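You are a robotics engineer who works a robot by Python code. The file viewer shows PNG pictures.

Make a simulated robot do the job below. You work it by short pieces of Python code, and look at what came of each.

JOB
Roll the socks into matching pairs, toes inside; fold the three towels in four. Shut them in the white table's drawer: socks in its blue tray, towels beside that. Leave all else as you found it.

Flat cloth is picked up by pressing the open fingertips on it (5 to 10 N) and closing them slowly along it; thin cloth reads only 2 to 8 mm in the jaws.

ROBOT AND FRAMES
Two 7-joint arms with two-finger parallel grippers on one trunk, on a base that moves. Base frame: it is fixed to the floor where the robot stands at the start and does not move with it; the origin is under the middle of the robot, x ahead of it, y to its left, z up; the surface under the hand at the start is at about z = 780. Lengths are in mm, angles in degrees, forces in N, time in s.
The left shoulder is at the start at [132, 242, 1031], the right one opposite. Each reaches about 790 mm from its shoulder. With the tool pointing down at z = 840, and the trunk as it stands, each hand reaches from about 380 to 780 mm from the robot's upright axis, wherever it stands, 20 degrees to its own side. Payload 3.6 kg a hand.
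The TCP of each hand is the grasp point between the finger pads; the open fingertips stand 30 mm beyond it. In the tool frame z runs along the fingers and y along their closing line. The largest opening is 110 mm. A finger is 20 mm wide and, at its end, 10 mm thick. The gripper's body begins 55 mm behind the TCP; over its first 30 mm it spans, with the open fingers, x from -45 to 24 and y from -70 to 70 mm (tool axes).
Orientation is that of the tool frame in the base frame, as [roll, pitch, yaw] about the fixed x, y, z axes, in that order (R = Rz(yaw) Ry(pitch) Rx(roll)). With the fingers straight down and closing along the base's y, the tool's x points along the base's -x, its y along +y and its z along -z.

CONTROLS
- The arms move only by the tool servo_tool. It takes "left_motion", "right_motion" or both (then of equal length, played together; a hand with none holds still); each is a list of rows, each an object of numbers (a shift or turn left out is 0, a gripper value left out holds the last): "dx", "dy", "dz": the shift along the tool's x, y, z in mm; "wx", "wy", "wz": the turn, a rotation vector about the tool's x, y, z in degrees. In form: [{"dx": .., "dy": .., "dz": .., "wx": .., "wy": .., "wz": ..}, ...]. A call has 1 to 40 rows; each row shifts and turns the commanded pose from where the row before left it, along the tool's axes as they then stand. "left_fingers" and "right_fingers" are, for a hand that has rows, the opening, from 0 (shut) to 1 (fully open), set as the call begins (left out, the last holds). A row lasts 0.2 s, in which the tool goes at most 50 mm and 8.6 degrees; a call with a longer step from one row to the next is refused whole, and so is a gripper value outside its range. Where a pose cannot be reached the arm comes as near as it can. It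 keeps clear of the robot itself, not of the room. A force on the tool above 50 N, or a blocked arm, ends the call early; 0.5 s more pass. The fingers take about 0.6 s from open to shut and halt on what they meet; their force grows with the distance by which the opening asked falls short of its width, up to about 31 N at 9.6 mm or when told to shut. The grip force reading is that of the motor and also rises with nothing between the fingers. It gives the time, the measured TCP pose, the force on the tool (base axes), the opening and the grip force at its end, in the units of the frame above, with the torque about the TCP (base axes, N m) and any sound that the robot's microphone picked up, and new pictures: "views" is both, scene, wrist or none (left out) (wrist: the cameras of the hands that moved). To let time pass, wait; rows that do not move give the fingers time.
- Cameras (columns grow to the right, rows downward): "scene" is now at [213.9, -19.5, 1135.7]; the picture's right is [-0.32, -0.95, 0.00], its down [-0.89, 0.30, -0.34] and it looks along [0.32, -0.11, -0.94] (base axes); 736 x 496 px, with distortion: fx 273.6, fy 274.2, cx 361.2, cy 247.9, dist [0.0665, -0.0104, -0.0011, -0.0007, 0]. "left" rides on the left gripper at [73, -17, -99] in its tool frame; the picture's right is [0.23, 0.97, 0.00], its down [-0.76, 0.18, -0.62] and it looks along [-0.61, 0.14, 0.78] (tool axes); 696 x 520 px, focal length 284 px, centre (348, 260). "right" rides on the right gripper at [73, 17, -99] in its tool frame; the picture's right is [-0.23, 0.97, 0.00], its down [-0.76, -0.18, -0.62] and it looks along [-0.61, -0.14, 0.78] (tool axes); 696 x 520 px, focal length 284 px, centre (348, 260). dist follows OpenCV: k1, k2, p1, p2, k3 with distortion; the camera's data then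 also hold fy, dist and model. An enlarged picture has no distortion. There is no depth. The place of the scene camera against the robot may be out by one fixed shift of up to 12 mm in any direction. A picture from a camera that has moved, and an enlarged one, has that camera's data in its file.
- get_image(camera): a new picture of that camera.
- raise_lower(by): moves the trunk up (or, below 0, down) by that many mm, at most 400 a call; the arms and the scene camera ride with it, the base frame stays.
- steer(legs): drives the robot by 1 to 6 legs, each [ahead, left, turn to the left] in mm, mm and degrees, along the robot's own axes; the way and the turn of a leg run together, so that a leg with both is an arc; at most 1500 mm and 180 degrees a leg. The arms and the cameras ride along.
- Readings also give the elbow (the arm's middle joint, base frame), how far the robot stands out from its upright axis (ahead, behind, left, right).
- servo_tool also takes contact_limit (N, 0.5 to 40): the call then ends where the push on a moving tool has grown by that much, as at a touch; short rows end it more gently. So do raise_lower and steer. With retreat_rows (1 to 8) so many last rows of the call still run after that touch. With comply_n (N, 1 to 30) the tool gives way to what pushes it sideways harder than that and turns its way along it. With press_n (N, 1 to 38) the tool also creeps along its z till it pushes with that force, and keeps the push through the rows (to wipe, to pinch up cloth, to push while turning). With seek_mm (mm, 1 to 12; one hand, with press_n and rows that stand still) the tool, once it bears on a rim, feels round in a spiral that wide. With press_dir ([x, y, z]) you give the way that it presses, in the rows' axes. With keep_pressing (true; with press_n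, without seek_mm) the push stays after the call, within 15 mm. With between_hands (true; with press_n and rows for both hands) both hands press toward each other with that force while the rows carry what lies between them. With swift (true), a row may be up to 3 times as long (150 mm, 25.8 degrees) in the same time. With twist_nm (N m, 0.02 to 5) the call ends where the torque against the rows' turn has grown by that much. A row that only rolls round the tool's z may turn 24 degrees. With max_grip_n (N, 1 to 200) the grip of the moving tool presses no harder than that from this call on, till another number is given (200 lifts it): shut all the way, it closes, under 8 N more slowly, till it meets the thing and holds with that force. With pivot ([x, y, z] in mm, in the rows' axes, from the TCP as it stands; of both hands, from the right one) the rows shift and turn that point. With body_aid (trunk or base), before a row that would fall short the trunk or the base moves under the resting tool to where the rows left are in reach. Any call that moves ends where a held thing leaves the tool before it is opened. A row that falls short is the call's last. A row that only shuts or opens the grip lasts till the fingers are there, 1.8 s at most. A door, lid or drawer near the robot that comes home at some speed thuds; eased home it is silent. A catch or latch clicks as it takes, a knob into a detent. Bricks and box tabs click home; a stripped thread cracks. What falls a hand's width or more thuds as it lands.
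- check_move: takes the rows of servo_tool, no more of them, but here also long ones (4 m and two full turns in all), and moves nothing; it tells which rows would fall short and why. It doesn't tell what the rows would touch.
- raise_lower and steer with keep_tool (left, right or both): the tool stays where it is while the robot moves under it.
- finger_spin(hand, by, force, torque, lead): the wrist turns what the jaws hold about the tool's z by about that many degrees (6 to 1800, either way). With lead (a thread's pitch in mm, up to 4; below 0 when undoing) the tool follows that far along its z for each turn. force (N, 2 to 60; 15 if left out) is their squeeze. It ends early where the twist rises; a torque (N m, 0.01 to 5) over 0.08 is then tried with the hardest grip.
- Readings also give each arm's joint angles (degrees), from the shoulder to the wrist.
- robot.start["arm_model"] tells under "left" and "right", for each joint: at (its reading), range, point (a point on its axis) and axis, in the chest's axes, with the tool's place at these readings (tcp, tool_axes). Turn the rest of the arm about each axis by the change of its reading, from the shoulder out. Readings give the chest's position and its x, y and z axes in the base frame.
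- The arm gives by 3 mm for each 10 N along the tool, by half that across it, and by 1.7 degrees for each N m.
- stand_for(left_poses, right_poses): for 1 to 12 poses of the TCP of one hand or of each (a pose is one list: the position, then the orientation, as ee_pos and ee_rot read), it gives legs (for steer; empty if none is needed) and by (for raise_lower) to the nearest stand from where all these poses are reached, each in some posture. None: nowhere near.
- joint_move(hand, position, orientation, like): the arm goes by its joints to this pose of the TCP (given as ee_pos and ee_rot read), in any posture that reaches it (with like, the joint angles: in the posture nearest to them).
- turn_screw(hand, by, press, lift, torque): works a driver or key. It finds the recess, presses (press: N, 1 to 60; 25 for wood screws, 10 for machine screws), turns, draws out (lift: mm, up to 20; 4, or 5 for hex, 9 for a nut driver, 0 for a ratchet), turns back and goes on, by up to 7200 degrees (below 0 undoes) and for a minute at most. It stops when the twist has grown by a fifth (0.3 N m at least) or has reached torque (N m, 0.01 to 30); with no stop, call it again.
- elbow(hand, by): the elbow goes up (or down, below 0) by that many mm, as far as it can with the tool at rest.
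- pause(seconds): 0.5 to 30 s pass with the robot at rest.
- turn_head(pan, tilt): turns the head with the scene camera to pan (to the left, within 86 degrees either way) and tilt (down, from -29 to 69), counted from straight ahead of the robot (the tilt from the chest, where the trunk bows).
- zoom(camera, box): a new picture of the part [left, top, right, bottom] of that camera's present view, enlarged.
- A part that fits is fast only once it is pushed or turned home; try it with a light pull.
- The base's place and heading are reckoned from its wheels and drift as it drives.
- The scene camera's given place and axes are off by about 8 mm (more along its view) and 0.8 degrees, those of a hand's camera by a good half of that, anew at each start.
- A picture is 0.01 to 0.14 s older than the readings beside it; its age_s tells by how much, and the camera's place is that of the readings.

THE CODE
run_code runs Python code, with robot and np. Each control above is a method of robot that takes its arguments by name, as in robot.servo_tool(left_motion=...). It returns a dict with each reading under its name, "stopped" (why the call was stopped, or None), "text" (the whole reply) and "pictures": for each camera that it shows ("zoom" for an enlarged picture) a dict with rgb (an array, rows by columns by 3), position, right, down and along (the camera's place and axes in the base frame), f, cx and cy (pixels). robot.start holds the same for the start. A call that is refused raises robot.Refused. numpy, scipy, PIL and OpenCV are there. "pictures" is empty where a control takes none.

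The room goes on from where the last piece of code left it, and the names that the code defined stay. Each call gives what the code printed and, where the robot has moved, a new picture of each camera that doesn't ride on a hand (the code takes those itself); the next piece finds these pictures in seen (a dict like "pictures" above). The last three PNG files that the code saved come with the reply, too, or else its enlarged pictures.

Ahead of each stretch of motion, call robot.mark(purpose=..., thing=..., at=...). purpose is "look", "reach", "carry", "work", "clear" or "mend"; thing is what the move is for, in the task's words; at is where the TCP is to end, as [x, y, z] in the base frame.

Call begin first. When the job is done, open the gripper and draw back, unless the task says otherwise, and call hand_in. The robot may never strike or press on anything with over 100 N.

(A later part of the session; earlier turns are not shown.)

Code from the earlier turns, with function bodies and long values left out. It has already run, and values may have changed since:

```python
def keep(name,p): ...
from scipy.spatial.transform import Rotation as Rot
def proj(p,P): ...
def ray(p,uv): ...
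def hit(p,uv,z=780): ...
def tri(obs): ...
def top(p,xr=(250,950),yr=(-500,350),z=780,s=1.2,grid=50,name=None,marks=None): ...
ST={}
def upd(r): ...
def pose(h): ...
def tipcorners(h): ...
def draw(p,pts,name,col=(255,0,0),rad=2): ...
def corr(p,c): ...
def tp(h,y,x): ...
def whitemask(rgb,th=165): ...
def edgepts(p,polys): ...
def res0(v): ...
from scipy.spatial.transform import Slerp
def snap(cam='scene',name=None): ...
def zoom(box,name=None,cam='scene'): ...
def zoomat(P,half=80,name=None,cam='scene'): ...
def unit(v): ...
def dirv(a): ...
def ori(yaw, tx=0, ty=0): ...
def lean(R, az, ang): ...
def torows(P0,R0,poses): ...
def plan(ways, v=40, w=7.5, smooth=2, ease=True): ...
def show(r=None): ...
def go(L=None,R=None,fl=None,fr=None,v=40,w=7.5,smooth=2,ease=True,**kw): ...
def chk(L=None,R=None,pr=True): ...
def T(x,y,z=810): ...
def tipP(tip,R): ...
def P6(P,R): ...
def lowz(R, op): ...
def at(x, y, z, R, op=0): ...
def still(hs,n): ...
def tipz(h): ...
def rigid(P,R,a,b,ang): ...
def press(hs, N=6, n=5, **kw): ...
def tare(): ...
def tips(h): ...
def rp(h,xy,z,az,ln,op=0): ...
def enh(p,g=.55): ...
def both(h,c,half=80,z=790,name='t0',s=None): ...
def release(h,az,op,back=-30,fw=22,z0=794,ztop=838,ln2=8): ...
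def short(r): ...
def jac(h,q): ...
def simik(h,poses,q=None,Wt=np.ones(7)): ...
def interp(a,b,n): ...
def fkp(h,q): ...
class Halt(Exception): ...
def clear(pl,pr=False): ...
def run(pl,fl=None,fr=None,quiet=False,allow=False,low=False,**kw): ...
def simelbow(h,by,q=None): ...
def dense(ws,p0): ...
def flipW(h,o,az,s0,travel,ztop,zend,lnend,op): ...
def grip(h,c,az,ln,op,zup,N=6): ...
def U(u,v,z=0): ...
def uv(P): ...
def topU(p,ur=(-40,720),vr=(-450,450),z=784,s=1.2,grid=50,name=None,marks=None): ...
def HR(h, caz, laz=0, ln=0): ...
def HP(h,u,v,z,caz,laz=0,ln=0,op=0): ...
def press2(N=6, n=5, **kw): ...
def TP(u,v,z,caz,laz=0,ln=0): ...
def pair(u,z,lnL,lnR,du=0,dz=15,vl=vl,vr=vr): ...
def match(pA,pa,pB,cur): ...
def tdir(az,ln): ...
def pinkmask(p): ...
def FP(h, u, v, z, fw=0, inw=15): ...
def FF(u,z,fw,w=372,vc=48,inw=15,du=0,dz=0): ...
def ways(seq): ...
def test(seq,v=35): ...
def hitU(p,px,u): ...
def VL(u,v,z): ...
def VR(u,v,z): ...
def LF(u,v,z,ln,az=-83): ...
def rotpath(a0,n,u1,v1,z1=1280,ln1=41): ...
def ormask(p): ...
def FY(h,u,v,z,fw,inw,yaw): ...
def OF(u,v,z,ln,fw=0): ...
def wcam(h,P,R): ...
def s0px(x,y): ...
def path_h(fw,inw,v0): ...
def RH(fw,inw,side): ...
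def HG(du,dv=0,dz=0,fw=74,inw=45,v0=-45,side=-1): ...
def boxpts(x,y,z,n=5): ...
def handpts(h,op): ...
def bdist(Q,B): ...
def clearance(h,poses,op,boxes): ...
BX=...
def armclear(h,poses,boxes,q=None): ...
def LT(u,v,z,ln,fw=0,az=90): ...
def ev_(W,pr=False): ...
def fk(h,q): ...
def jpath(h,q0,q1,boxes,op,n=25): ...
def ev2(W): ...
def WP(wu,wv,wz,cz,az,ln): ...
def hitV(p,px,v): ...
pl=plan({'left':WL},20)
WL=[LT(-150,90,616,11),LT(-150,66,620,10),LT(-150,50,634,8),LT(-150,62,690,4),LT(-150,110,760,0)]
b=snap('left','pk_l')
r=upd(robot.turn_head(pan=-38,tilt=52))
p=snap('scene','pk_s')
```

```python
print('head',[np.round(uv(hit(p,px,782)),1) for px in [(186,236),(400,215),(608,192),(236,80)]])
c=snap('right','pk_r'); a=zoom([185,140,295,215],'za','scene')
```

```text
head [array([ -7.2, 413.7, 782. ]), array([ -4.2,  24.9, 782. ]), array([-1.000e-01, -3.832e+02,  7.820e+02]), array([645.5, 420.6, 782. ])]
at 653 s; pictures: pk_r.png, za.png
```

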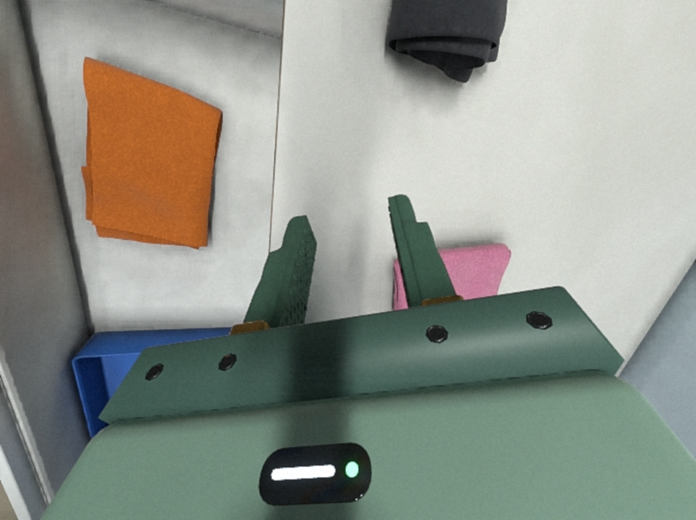

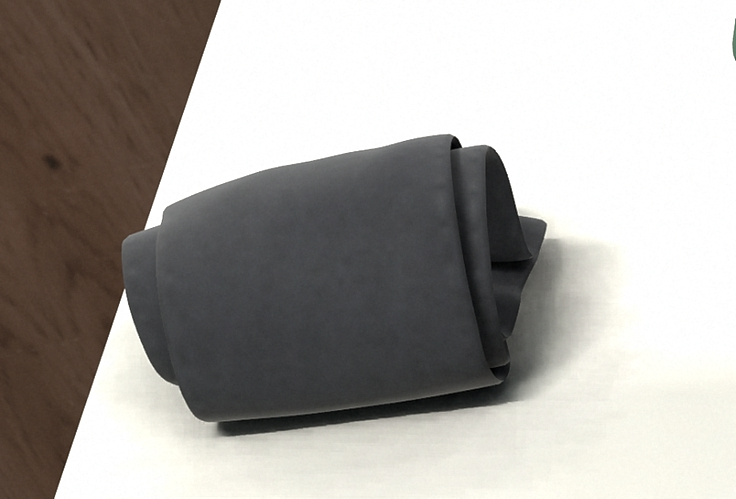

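```python
def SG(u,v,z,fw,inw,yaw=0,op=100):
    R=Rot.from_euler('z',yaw,degrees=True)*FP('right',0,0,0,fw,inw)[1]; Pq=U(u,v); return (at(Pq[0],Pq[1],z,R,op),R)
W=[SG(100,322,862,12,14,0,108)]
pl=plan({'right':W+[SG(120,340,786,12,14,0,108)]},30); print(armclear('right',pl['right'],BX)); r=chk(R=pl['right'])
go(R=W,fr=108,v=32,low=True)
z_=zoom([170,40,530,309],'zc','right'); topU(enh(z_),ur=(40,210),vr=(250,430),z=805,s=4,grid=20,name='t0',marks=uv(tipcorners('right')));
```

```text
({}, 0, [96, 16, -68, 55, -144, 96, -54])
every row is in reach
  R [470.8 215.  905.6] err [-0.2 -0.1 -0.5] 0.3 F [0.1, -0.8, 1.5] open 108.5 g 0.0 q [104, 22, -71, 66, -142, 106, -52] elb 1020.1
at 654 s; pictures: scene, zc.png, t0.png
```

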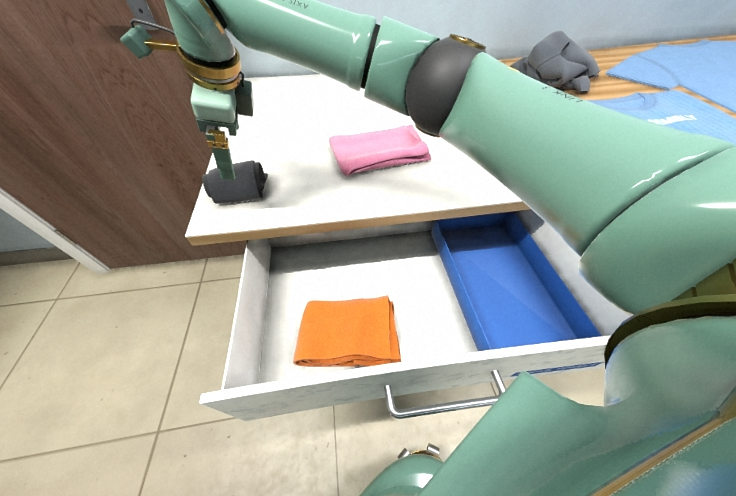

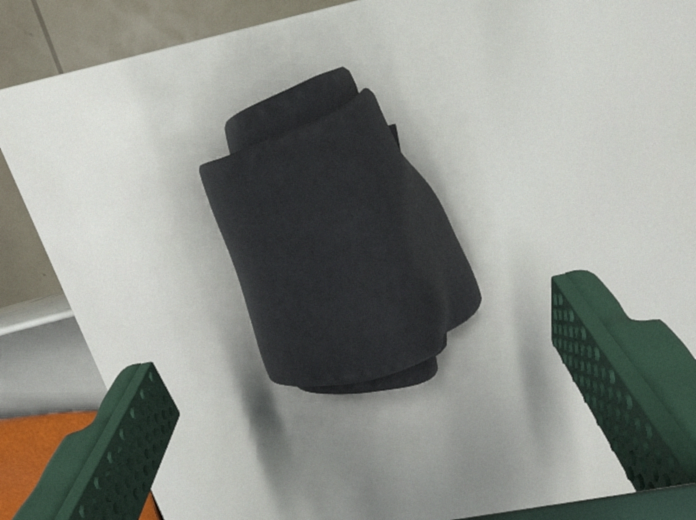

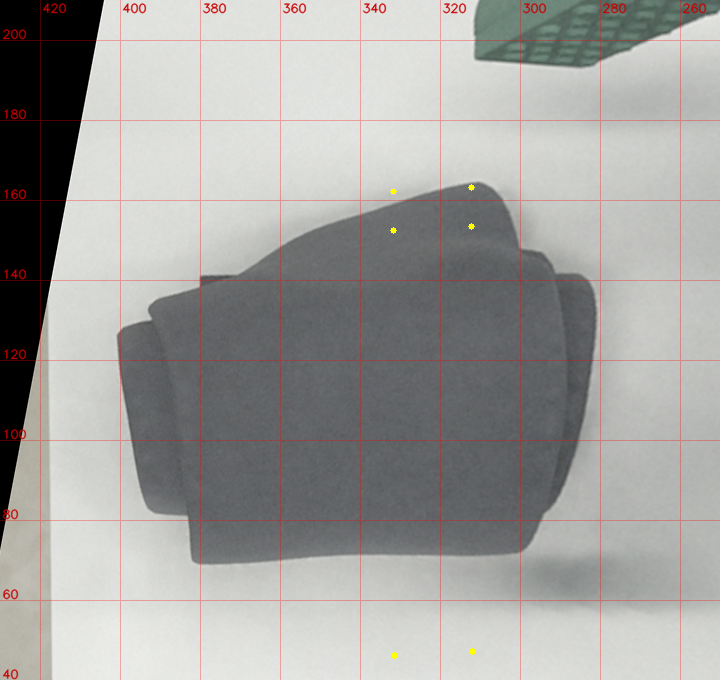

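```python
W=[SG(111,336,832,7,16,0,108),SG(114,340,785,6,16,0,108)]
pl=plan({'right':W},[22,16]); r=chk(R=pl['right'])
run(pl,low=True)
run(still(['right'],5),fr=0,max_grip_n=9,low=True)
z_=zoom([190,60,510,299],'zc','right'); a=zoom([185,140,295,215],'za','scene')
```

```text
every row is in reach
  R [490.8 230.4 823.7] err [0.2 1.3 0.6] 0.1 F [0.1, -0.9, 1.6] open 108.5 g 0.1 q [96, 16, -68, 51, -138, 96, -57] elb 981.0
  R [491.1 230.2 823.8] err [ 0.3 -0.2  0.1] 0.2 F [-0.2, -0.7, 2.6] open 22.2 g 5.8 q [96, 15, -66, 51, -140, 97, -58] elb 977.9
at 662 s; pictures: scene, zc.png, za.png
```

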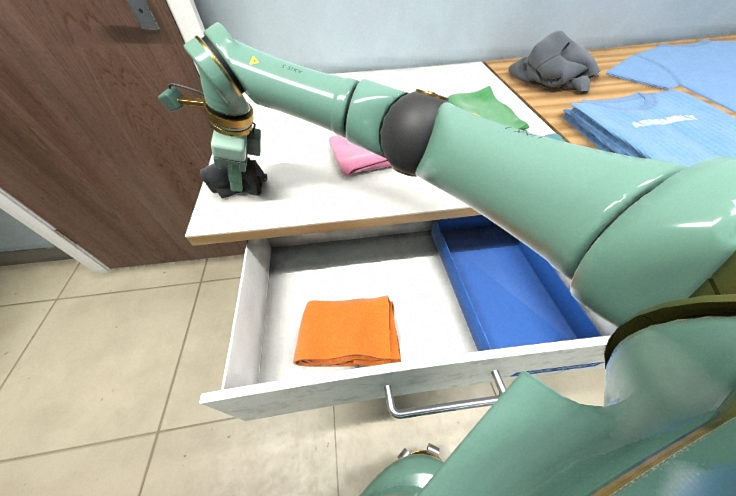

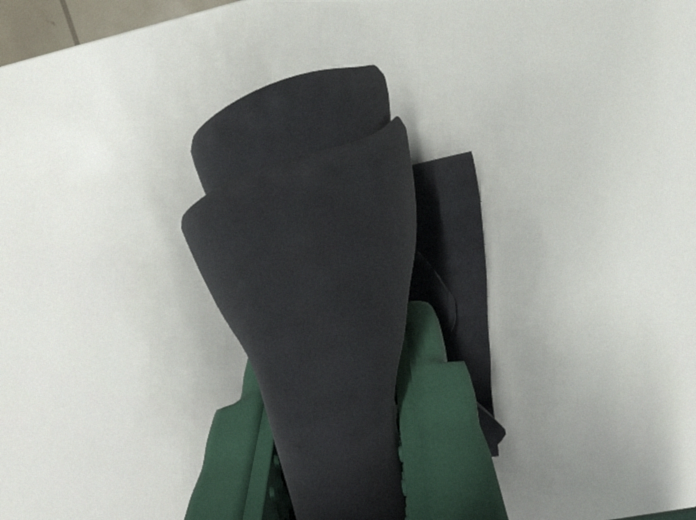

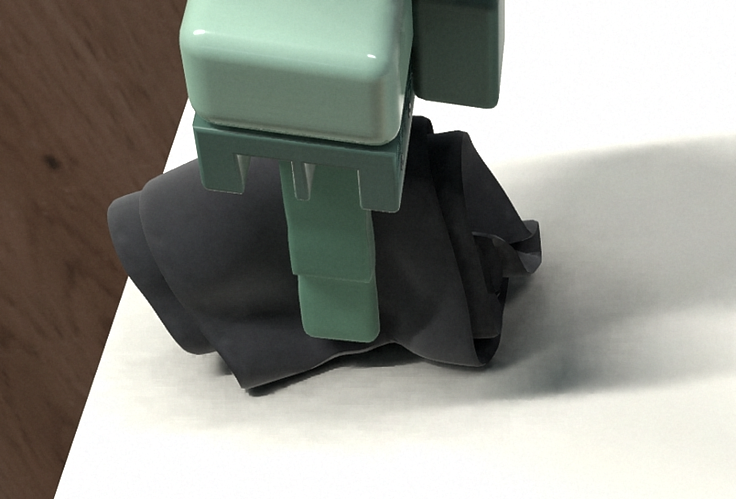

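```python
def SP(u,v,z,fw,inw): return FP('right',u,v,z,fw,inw)
W=[SP(108,335,850,7,16),SP(60,250,905,8,16),SP(-60,0,900,10,14),SP(-95,-170,830,12,12),SP(-75,-200,740,18,11),SP(-48,-202,672,24,11)]
W2=[SP(-48,-202,645,24,11),SP(-62,-202,618,18,11),SP(-72,-202,600,12,11)]
pl=plan({'right':W+W2},[22,40,44,40,32,24,14,14,14]); print(clearance('right',pl['right'][3:],24,BX),armclear('right',pl['right'],BX)); r=chk(R=pl['right'])
print(clearance('right',[W2[-1]],95,BX))
```

```text
{('body', 'top'): (12, 20), ('body', 'dright'): (25, 25)} ({}, 0, [95, 107, -129, 116, -127, 31, -46])
every row is in reach
{('body', 'dright'): (25, 0)}
at 662 s; pictures: scene
```

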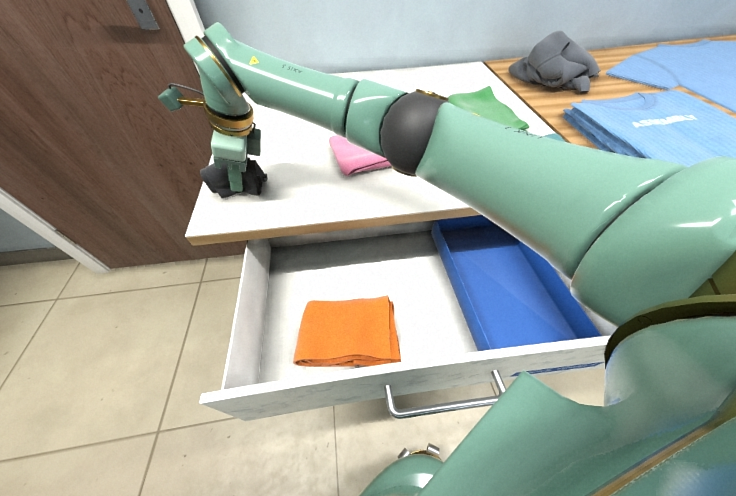

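```python
robot.mark(purpose='carry',thing='grey socks',at=[float(x) for x in W2[-1][0]])
go(R=W[:2],v=[22,36],low=True)
a=zoomat(U(60,250,890),110,'za'); z_=zoom([190,60,560,336],'zc','right'); l_=snap('left','pk_l')
```

```text
R [421.5 149.1 933.2] err [-0.2 -0.1 -0.4] 0.3 F [0.3, -0.9, 1.4] open 22.1 g 6.0 q [103, 37, -67, 89, -138, 113, -48] elb 1019.0
at 665 s; pictures: scene, za.png, zc.png, pk_l.png
```

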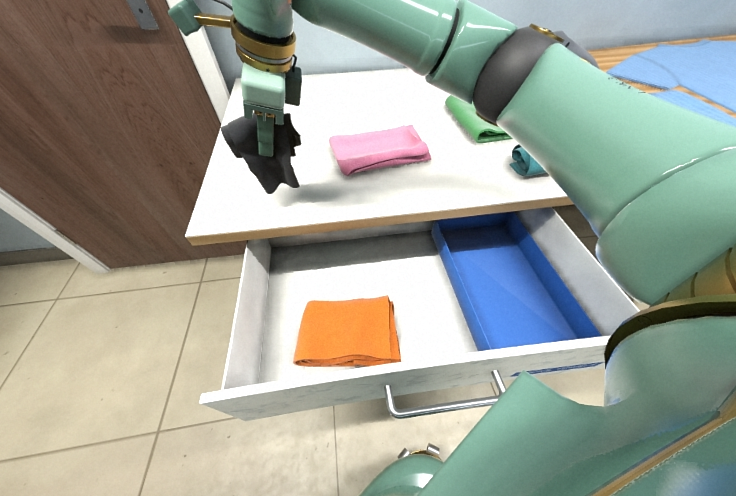

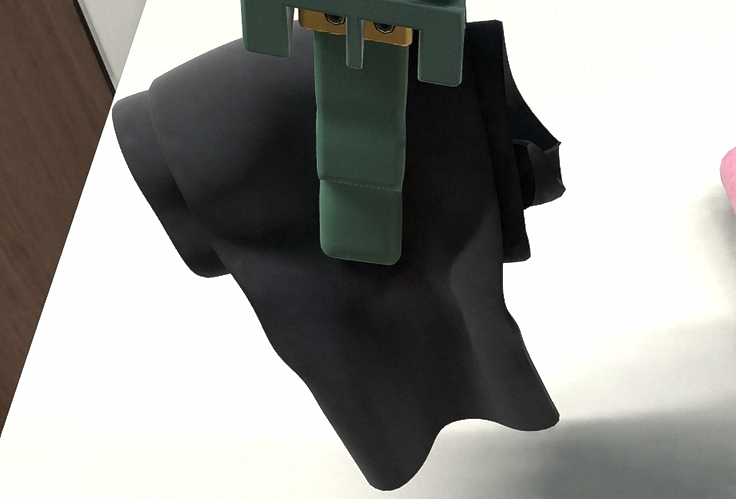

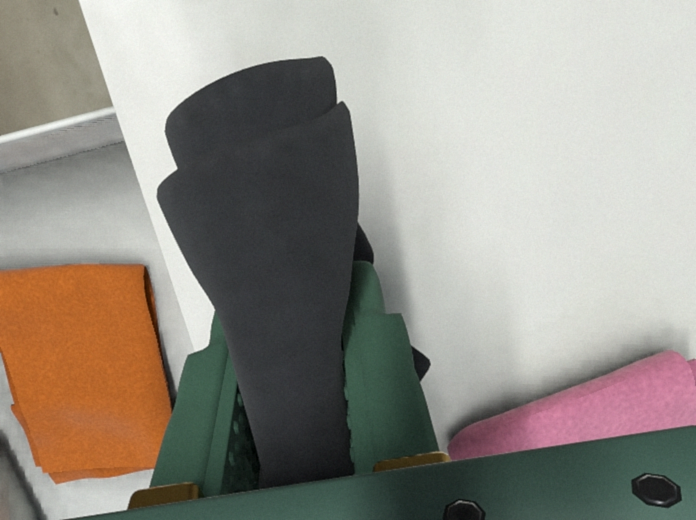

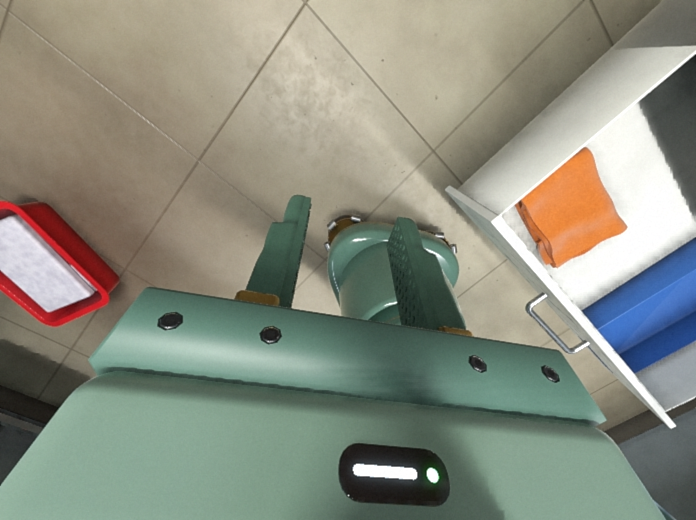

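```python
W=[SP(-60,0,900,10,14),SP(-95,-165,835,14,13),SP(-70,-198,745,26,12),SP(-30,-200,668,35,12)]
W2=[SP(-32,-200,650,35,12),SP(-42,-200,630,29,12),SP(-52,-200,613,19,12),SP(-58,-200,604,9,12)]
pl=plan({'right':W+W2},[44,40,32,24,12,12,12,12]); print(clearance('right',pl['right'][3:],24,BX),armclear('right',pl['right'],BX)); r=chk(R=pl['right'])
print(clearance('right',[W2[-1],SP(-75,-200,660,9,12),SP(-95,-200,720,6,10)],92,BX))
if 'every row' in r['text']:
    go(R=W,v=[44,40,32,24],low=True)
    c=snap('right','pk_r'); a=zoomat(U(-40,-200,630),130,'za')
```

```text
{('body', 'top'): (14, 21), ('body', 'dright'): (26, 20)} ({}, 0, [100, 106, -130, 112, -115, 36, -59])
every row is in reach
{('fing', 'top'): (25, 1), ('body', 'top'): (14, 0), ('body', 'dright'): (26, 0)}
  R [ 248.6 -276.7  690.8] err [ 0.8 -0.5 -1.2] 0.1 F [0.4, -1.0, 1.6] open 21.0 g 6.2 q [115, 127, -135, 125, -150, 33, -46] elb 993.0
at 671 s; pictures: scene, pk_r.png, za.png
```

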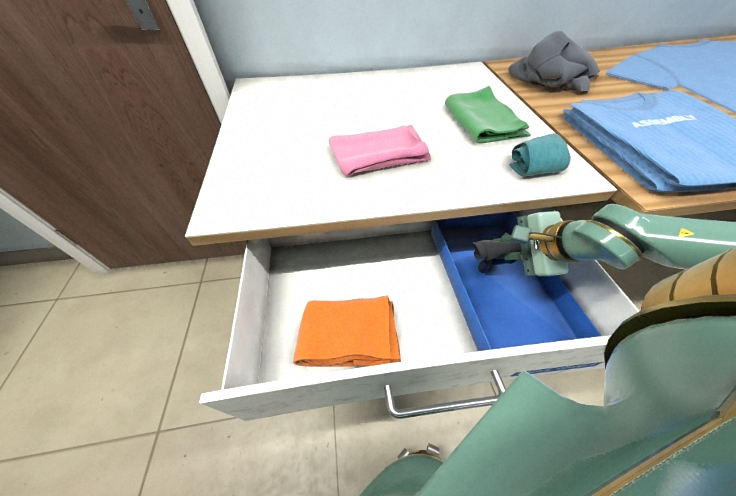

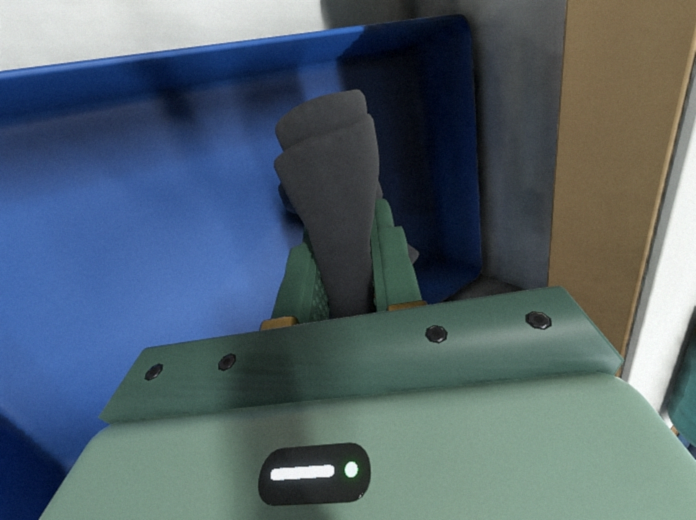

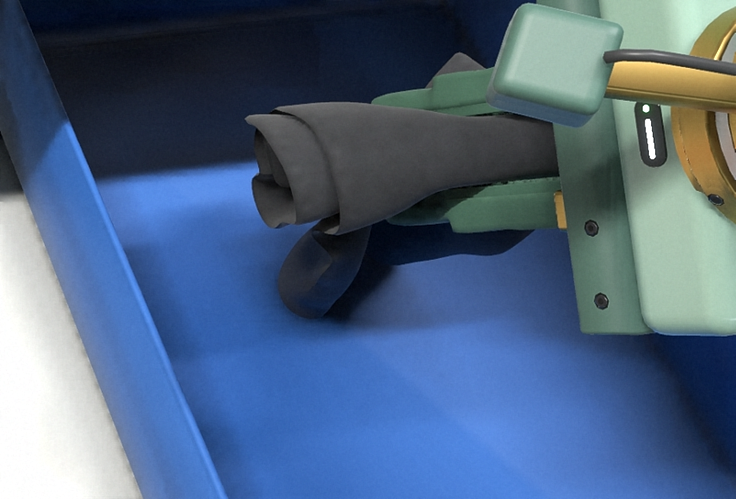

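```python
show()
p=snap('scene','s.png')
p2=snap('right','r.png')
import inspect
print(W2)
```

```text
L [57.9, 505.7, 975.4] [-179.7, -11.9, 21.3] F [-1.7, -0.2, -5.1] open 45.0 g 0.1 q [122, 69, -77, 132, -124, 126, 20]
R [248.6, -276.7, 690.8] [144.4, -9.9, 87.7] F [0.4, -1.0, 1.6] open 21.0 g 6.2 q [115, 127, -135, 125, -150, 33, -46]
[(array([ 245.83519668, -275.88457898,  674.0375482 ]), Rotation.from_matrix(array([[ 0.04057278,  0.80835984,  0.58728888],
                            [ 0.98455468, -0.13253093,  0.11440122],
                            [ 0.17031129,  0.57357644, -0.80125161]]))), (array([ 238.53743865, -274.68810856,  655.66521504]), Rotation.from_matrix(array([[ 0.05878528,  0.86309672,  0.50160576],
                            [ 0.98156873, -0.14150506,  0.128449  ],
                            [ 0.18184366,  0.48480962, -0.85550717]]))), (array([ 233.2804728 , -273.82622686,  640.74570179]), Rotation.from_matrix(array([[ 0.09145725,  0.93306151,  0.34789624],
                            [ 0.97621215, -0.15297582,  0.15364974],
                            [ 0.19658437,  0.32556815, -0.92485673]]))), (array([ 232.25726477, -273.65847148,  632.98314942]), Rotation.from_matrix(array([[ 0.12615883,  0.97467569,  0.18463815],
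                            [ 0.97052281, -0.15979848,  0.18041597],
                            [ 0.20535195,  0.15643447, -0.96610498]])))]
at 671 s; pictures: s.png.png, r.png.png
```

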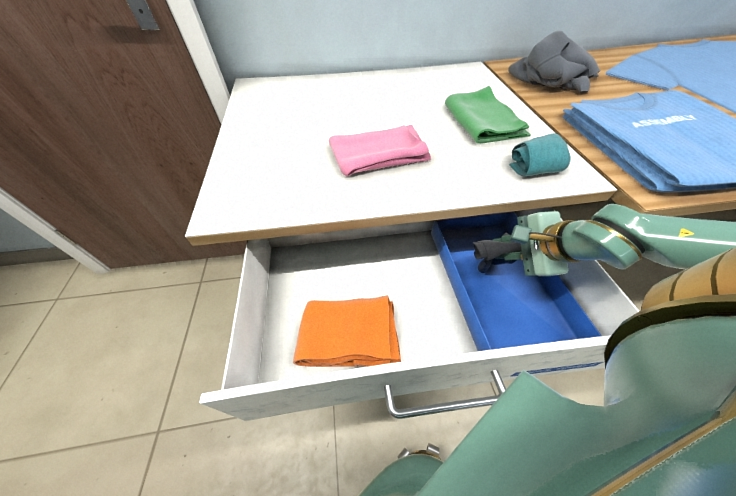

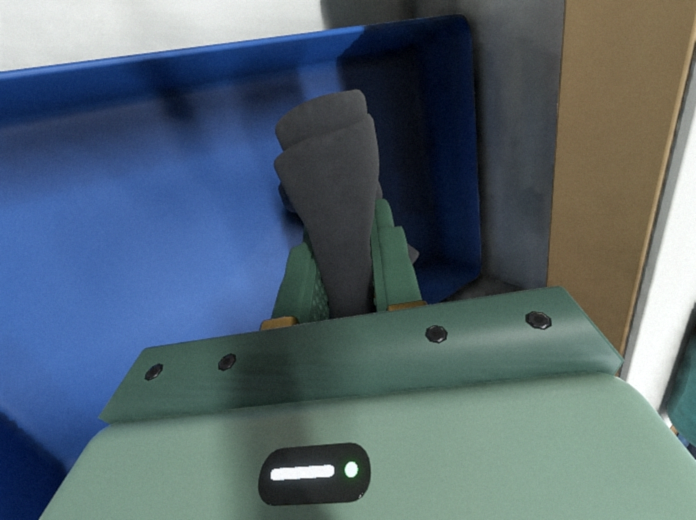

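```python
z=zoom([450,215,560,290],'z1')
print(uv(tipcorners('right')))
```

```text
[[ -21.75014811 -190.52414879  674.51077177]
 [ -19.34535862 -210.07902392  671.07218977]
 [ -13.55777592 -190.52505812  680.24531944]
 [ -11.15298642 -210.07993325  676.80673743]
 [ -38.95412973 -190.5222392   662.46822167]
 [ -36.54934023 -210.07711432  659.02963966]
 [ -47.14650192 -190.52132987  656.733674  ]
 [ -44.74171243 -210.07620499  653.29509199]]
at 671 s; pictures: z1.png
```

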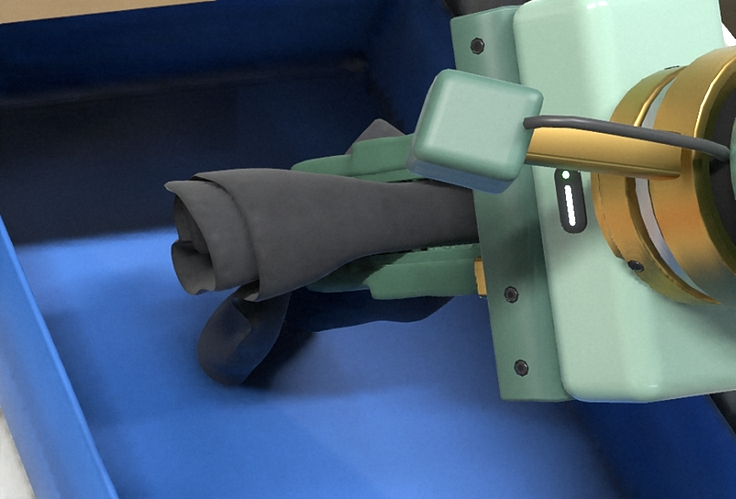

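```python
W2=[SP(-40,-200,654,35,12),SP(-52,-200,634,29,12)]
W3=[SP(-61,-200,615,19,12),SP(-66,-200,604,9,12)]
print(armclear('right',W2+W3,BX), clearance('right',W2+W3,21,BX))
r=chk(R=W2+W3,pr=False); print('every row' in r['text'])
robot.mark(purpose='carry',thing='grey sock roll',at=[float(x) for x in W3[-1][0]])
go(R=W2,v=10,w=4,low=True)
z=zoom([450,220,560,295],'z1'); snap('right','r')
```

```text
({}, 0, [101, 107, -131, 114, -117, 36, -58]) {('body', 'top'): (22, 3), ('body', 'dright'): (26, 3)}
True
  R [ 229.4 -272.5  659.8] err [0.7 0.6 0.1] 0.2 F [0.4, -1.3, 2.1] open 21.0 g 6.1 q [115, 124, -140, 123, -150, 33, -45] elb 992.0
at 673 s; pictures: scene, z1.png, r.png
```

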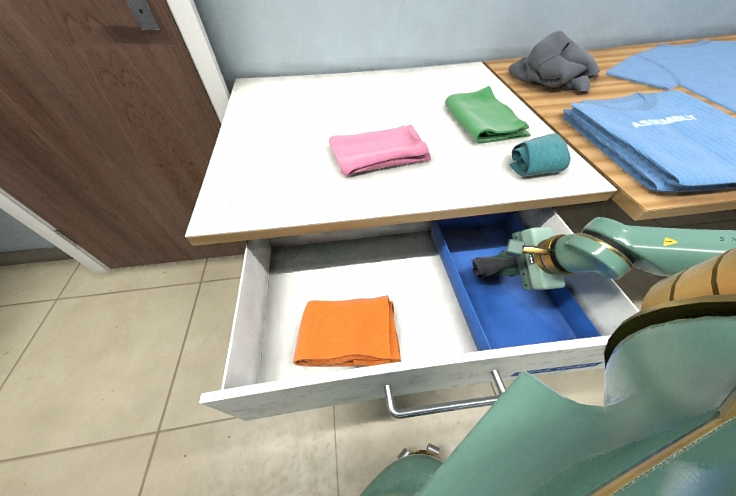

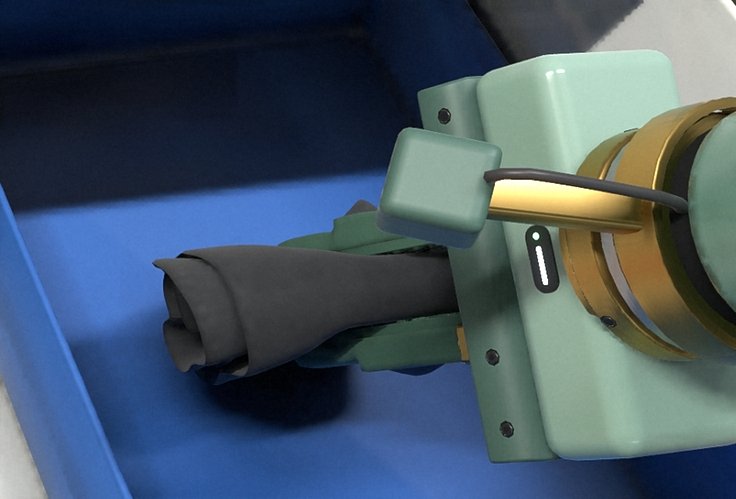

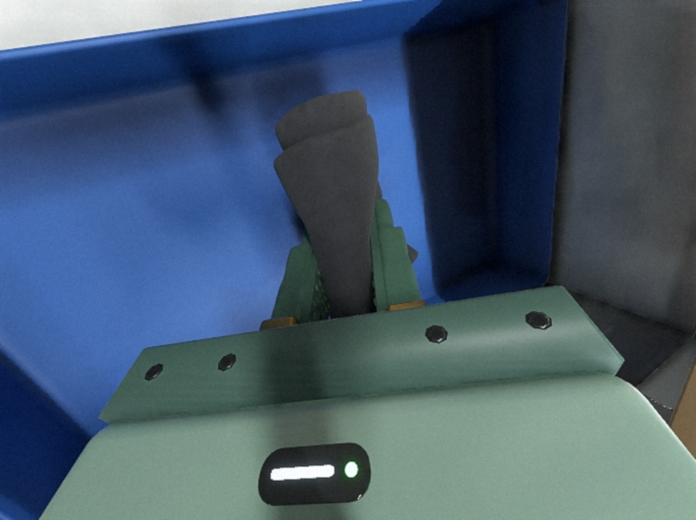

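```python
W3=[SP(-57,-200,616,19,12),SP(-60,-200,605,9,12)]
go(R=W3,v=10,w=4,low=True)
z=zoom([450,220,560,295],'z1'); snap('right','r')
```

```text
R [ 231.  -273.8  633.6] err [ 0.7 -0.5 -0.4] 0.2 F [0.1, -0.7, 1.5] open 20.8 g 5.1 q [98, 106, -128, 113, -115, 36, -58] elb 1026.9
at 675 s; pictures: scene, z1.png, r.png
```

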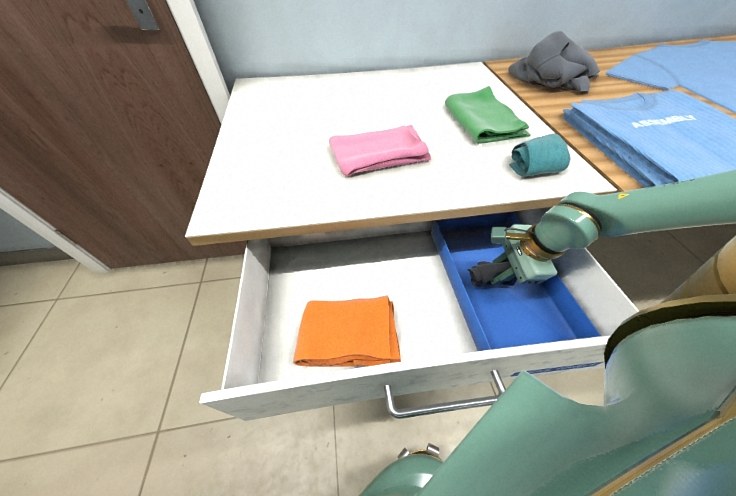

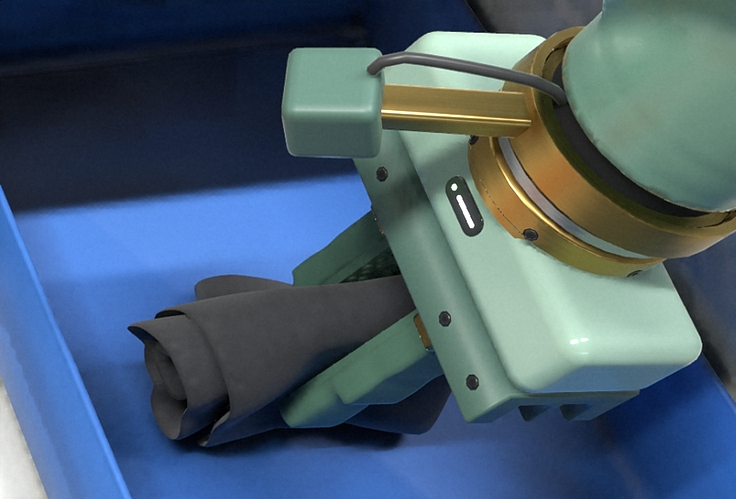

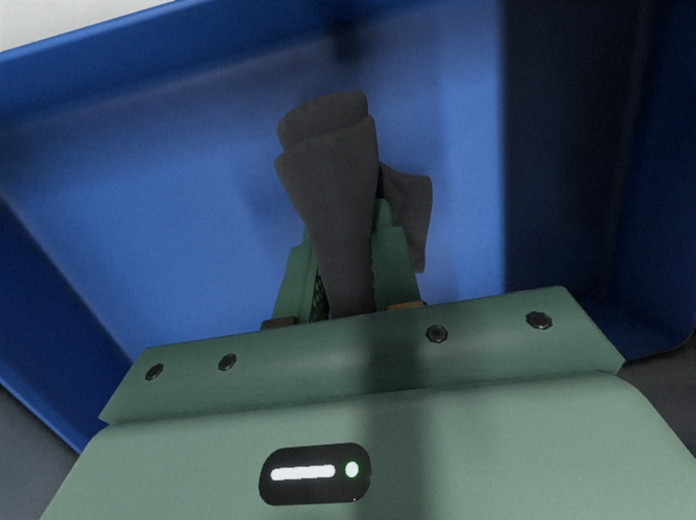

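```python
W4=[SP(-60,-200,609,7,12)]
W5=[SP(-66,-200,665,7,12),SP(-95,-200,730,6,10)]
print(armclear('right',W4+W5,BX), clearance('right',W4+W5,92,BX))
robot.mark(purpose='clear',thing='grey sock roll',at=[float(x) for x in W5[-1][0]])
P0,R0=pose('right')
pl={'right':[(P0*(1-t)+W4[0][0]*t,Slerp([0,1],Rot.concatenate([R0,W4[0][1]]))(t)) for t in (.25,.5,.75,1)]}
run(pl,None,92,low=True)
z=zoom([450,220,560,295],'z1'); snap('right','r')
```

```text
({}, 0, [94, 124, -103, 131, -113, 66, -71]) {('fing', 'top'): (13, 1), ('body', 'top'): (4, 1), ('body', 'dright'): (29, 0)}
  R [ 230.4 -273.   638.3] err [-0.9  0.5  0.2] 0.4 F [0.3, -0.9, 1.5] open 92.3 g 0.0 q [98, 106, -127, 113, -112, 38, -62] elb 1028.1
at 676 s; pictures: scene, z1.png, r.png
```

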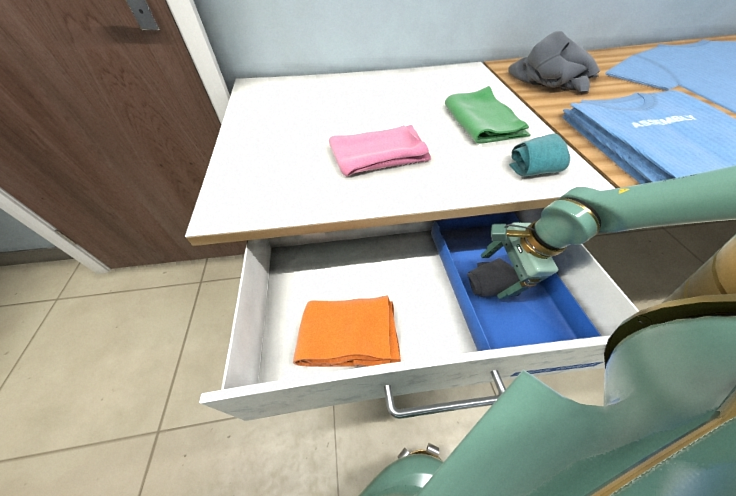

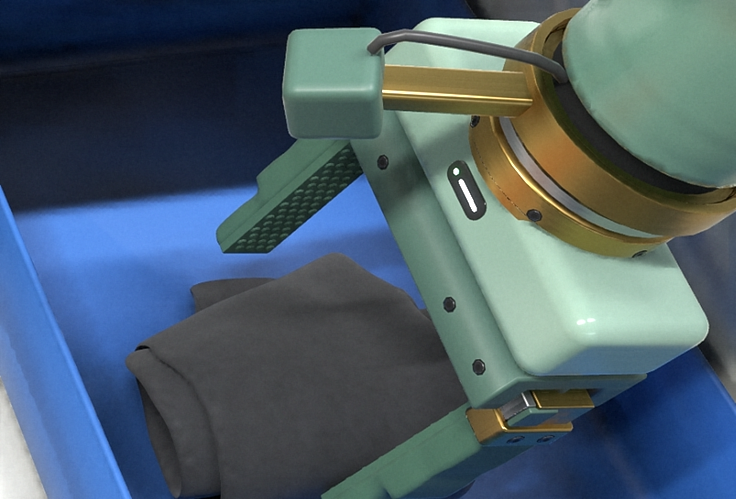

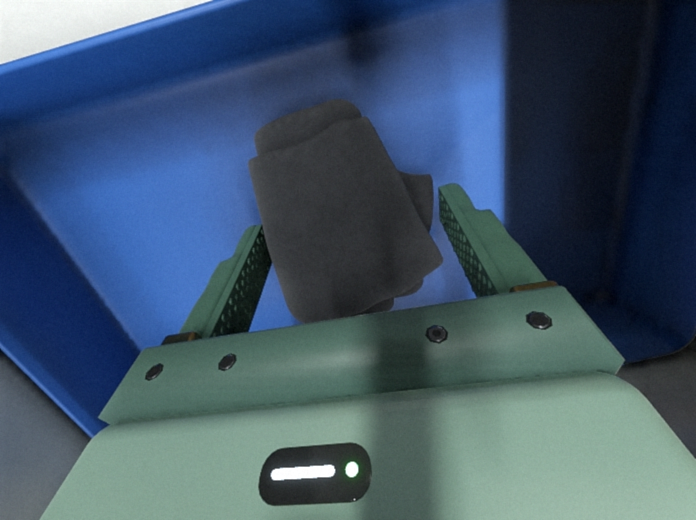

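```python
z=zoom([495,120,590,190],'z1')
topU(z,ur=(20,220),vr=(-420,-200),z=810,s=3,grid=20,name='t1')
print(BX)
```

```text
{'top': [(-3, 666), (-412, 408), (755, 783)], 'wood': [(-90, 700), (-1500, -405), (735, 830)], 'dfront': [(-279, -258), (-347, 343), (568, 752)], 'dleft': [(-260, 300), (314, 330), (570, 732)], 'dright': [(-260, 300), (-332, -318), (570, 732)], 'trayL': [(-260, 150), (-116, -108), (590, 650)], 'handle': [(-322, -279), (-95, 92), (657, 669)]}
at 676 s; pictures: z1.png, t1.png
```

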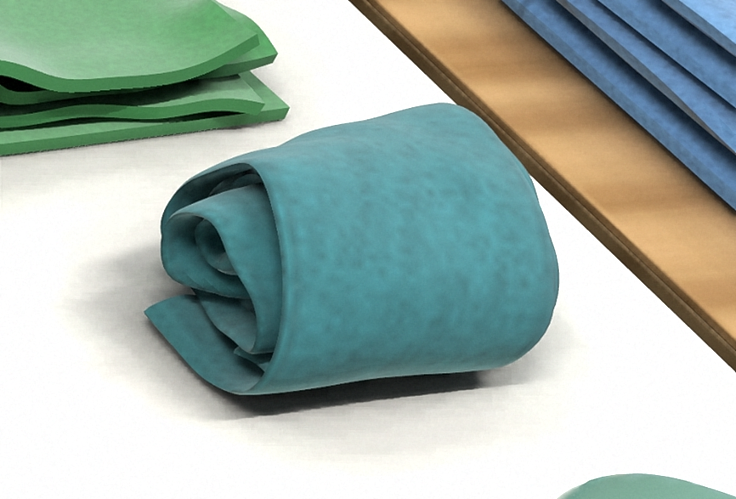

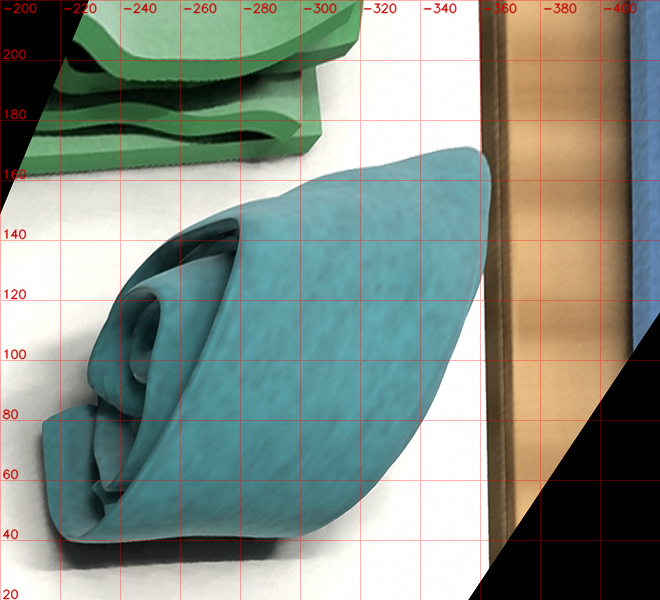

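```python
print(uv(z['position']))
for px,zz in [((146,311),785),((250,393),785),((510,366),790)]: print(uv(hit(z,px,zz)))
for px in [(256,160),(162,230),(285,290),(215,245)]: print(px, hitV(z,px,-250))
Wt=[SP(-76,-200,645,8,12),SP(-100,-205,700,8,12),SP(-105,-220,790,8,10),SG(-50,-250,850,8,8,0,108),SG(60,-290,868,8,6,0,108),SG(104,-300,855,6,6,0,108)]
pl=plan({'right':Wt},v=[18,25,35,35,35,25],w=7)
print(armclear('right',pl['right'],BX), clearance('right',pl['right'],108,BX), len(pl['right']))
r=chk(R=pl['right'],pr=False); print('every row' in r['text'])
o=simik('right',pl['right']); print([np.round(uv(x[1][3])).tolist() for x in o[::3]])
```

```text
[-366.51538587  138.85392968 1159.14051615]
[ 110.93799372 -240.35291504  785.        ]
[  68.82233386 -252.89802781  785.        ]
[  64.63750315 -328.67344001  790.        ]
(256, 160) [ 108.14247018 -250.          837.00743692]
(162, 230) [ 132.6784554  -250.          798.23956049]
(285, 290) [  72.97396474 -250.          817.87397317]
(215, 245) [ 107.77584908 -250.          809.41372259]
({}, 0, [68, 101, -51, 77, -110, 102, -112]) {('fing', 'top'): (22, 2), ('body', 'top'): (14, 1)} 17
True
[[-260.0, -370.0, 1030.0], [-313.0, -381.0, 1051.0], [-368.0, -380.0, 1084.0], [-363.0, -376.0, 1106.0], [-296.0, -370.0, 1106.0], [-219.0, -350.0, 1079.0]]
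at 676 s; pictures: scene
```

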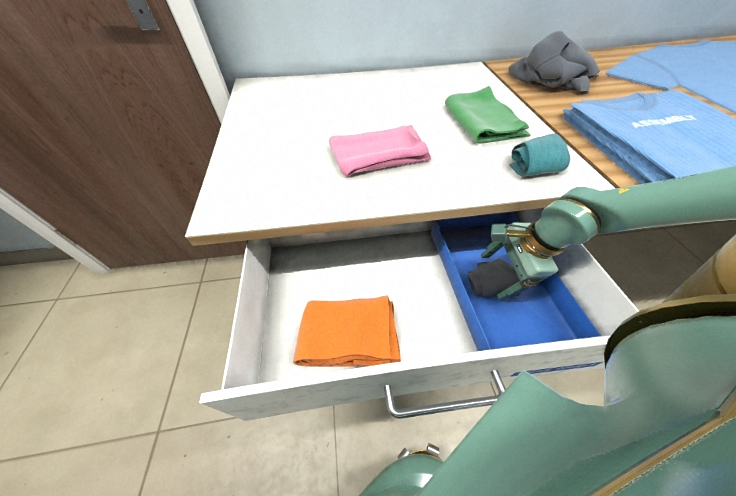

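```python
Wt=[SP(-76,-200,648,8,12),SP(-102,-205,700,8,12),SP(-105,-220,790,8,10),SG(-50,-250,850,8,8,0,108),SG(50,-285,868,8,6,0,108),SG(96,-292,852,6,6,0,108)]
robot.mark(purpose='reach',thing='teal sock roll',at=[float(x) for x in Wt[-1][0]])
go(R=Wt,fr=108,v=[16,25,35,35,35,22],w=7,low=True)
z=zoom([450,235,560,310],'z1'); p=snap('right','r')
topU(p,ur=(10,190),vr=(-390,-200),z=815,s=3,grid=20,name='t1',marks=uv(tipcorners('right')))
print(uv(tipcorners('right')).round())
```

```text
R [ 372.6 -387.3  888.5] err [ 1.3 -0.8 -0.9] 0.4 F [-0.1, -0.8, 1.3] open 108.3 g 0.1 q [65, 103, -50, 81, -106, 98, -109] elb 1078.0
[[ 151. -283.  865.]
 [ 151. -303.  863.]
 [ 161. -283.  866.]
 [ 161. -303.  864.]
 [  43. -282.  855.]
 [  43. -302.  852.]
 [  33. -282.  854.]
 [  33. -302.  851.]]
at 680 s; pictures: scene, z1.png, r.png, t1.png
```

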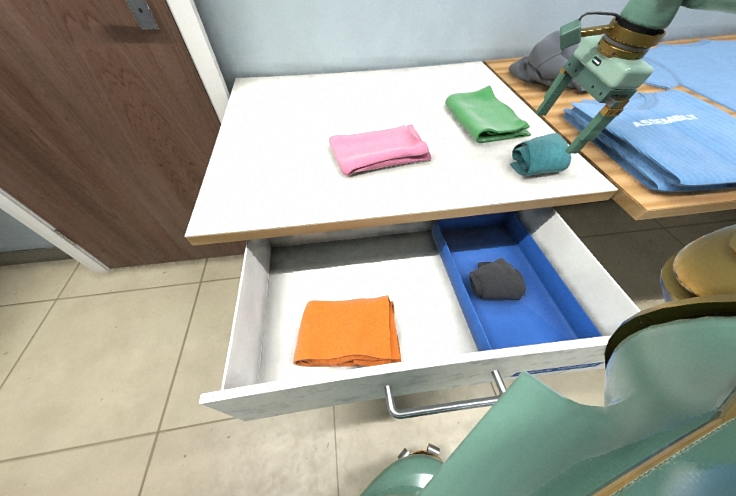

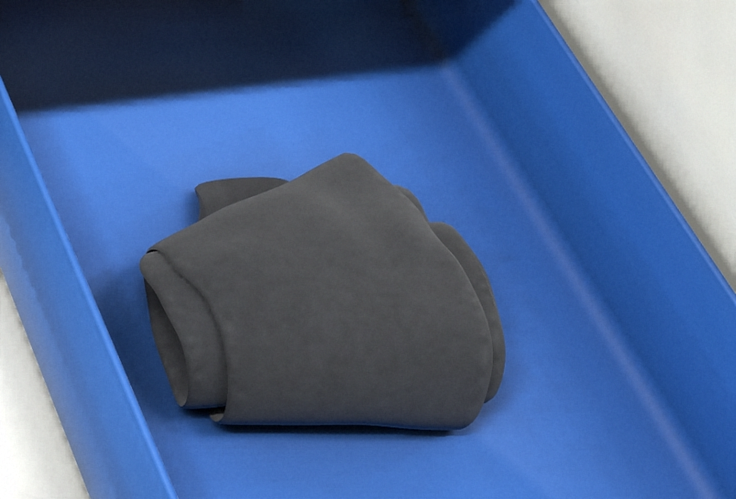

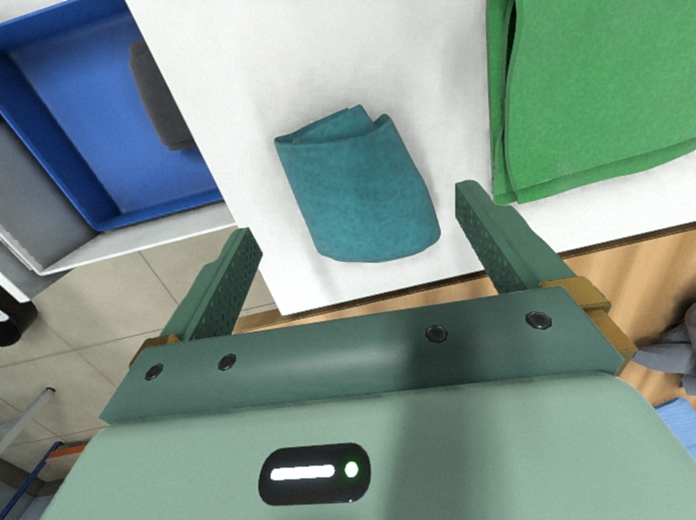

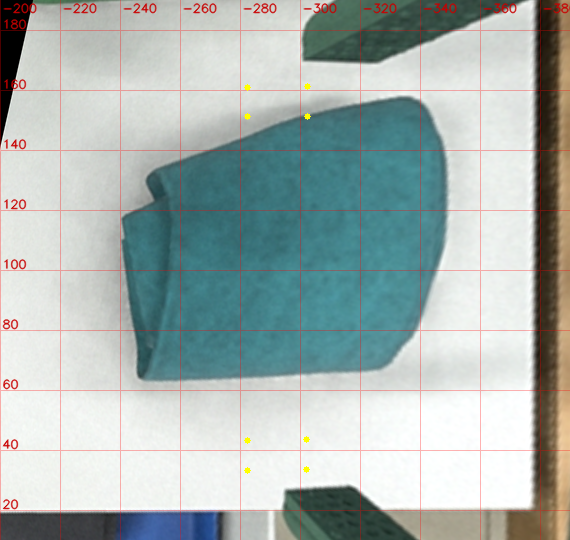

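```python
Wg=[SG(106,-293,835,6,6,7,108),SG(106,-293,786,6,6,8,108)]
r=chk(R=Wg,pr=False); print('every row' in r['text'], armclear('right',Wg,BX))
robot.mark(purpose='reach',thing='teal sock roll',at=[float(x) for x in Wg[-1][0]])
go(R=Wg,v=14,w=5,low=True)
p=snap('right','r'); z=zoom([485,110,600,190],'z1'); print(uv(tipcorners('right')).round())
```

```text
True ({}, 0, [64, 99, -59, 77, -101, 87, -115])
  R [ 381.1 -389.8  823.4] err [-0.3 -0.2 -0. ] 0.1 F [0.1, -0.9, 1.6] open 108.3 g 0.1 q [63, 99, -58, 77, -100, 87, -115] elb 1061.2
[[ 158. -276.  800.]
 [ 161. -295.  798.]
 [ 167. -274.  801.]
 [ 170. -294.  799.]
 [  51. -291.  789.]
 [  54. -311.  787.]
 [  41. -292.  788.]
 [  44. -312.  786.]]
at 682 s; pictures: scene, r.png, z1.png
```

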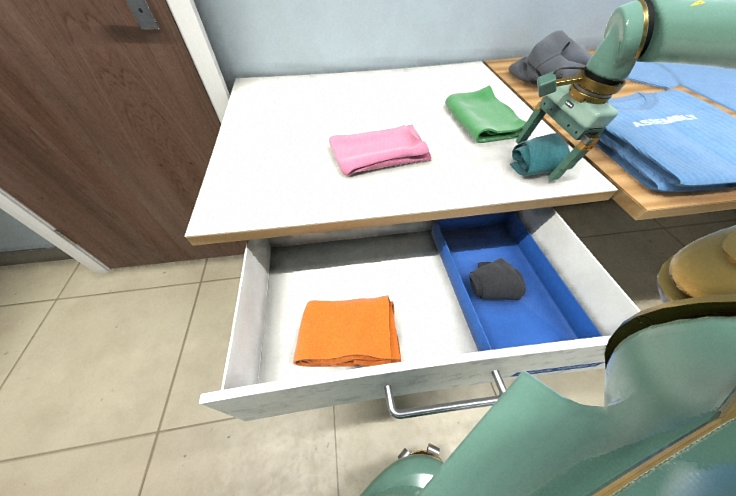

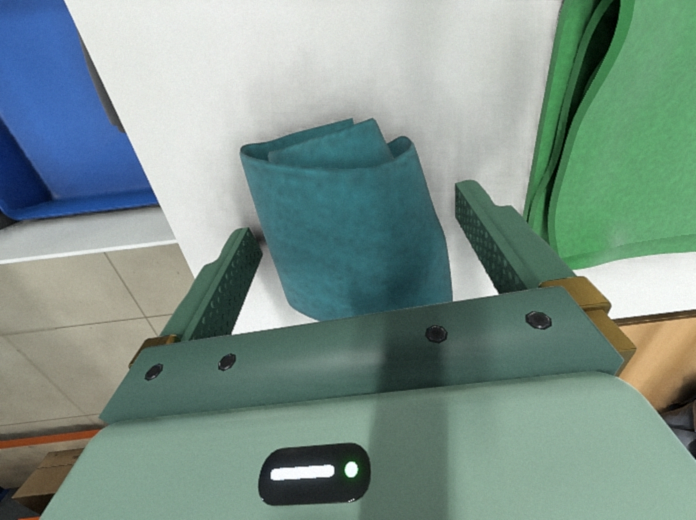

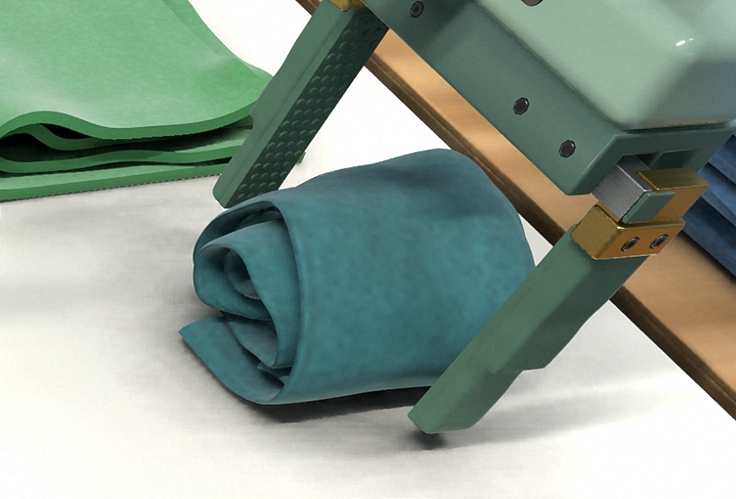

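```python
P0,R0=pose('right'); Pg,Rg=SG(106,-293,786,5,6,8,40)
pl={'right':[(P0*(1-t)+Pg*t,Slerp([0,1],Rot.concatenate([R0,Rg]))(t)) for t in (.1,.3,.55,.8,1,1,1)]}
run(pl,None,0,low=True,max_grip_n=9)
p=snap('right','r'); z=zoom([485,110,600,190],'z1'); print(uv(tipcorners('right')).round())
```

```text
R [ 381.9 -389.8  819.6] err [-0.  -0.2  0.2] 0.3 F [-0.2, -1.0, 1.6] open 81.3 g 0.2 q [62, 98, -57, 76, -101, 88, -116] elb 1057.0
[[ 145. -278.  794.]
 [ 148. -297.  792.]
 [ 154. -276.  795.]
 [ 157. -296.  793.]
 [  64. -289.  787.]
 [  67. -309.  785.]
 [  55. -291.  786.]
 [  58. -310.  784.]]
at 684 s; pictures: scene, r.png, z1.png
```

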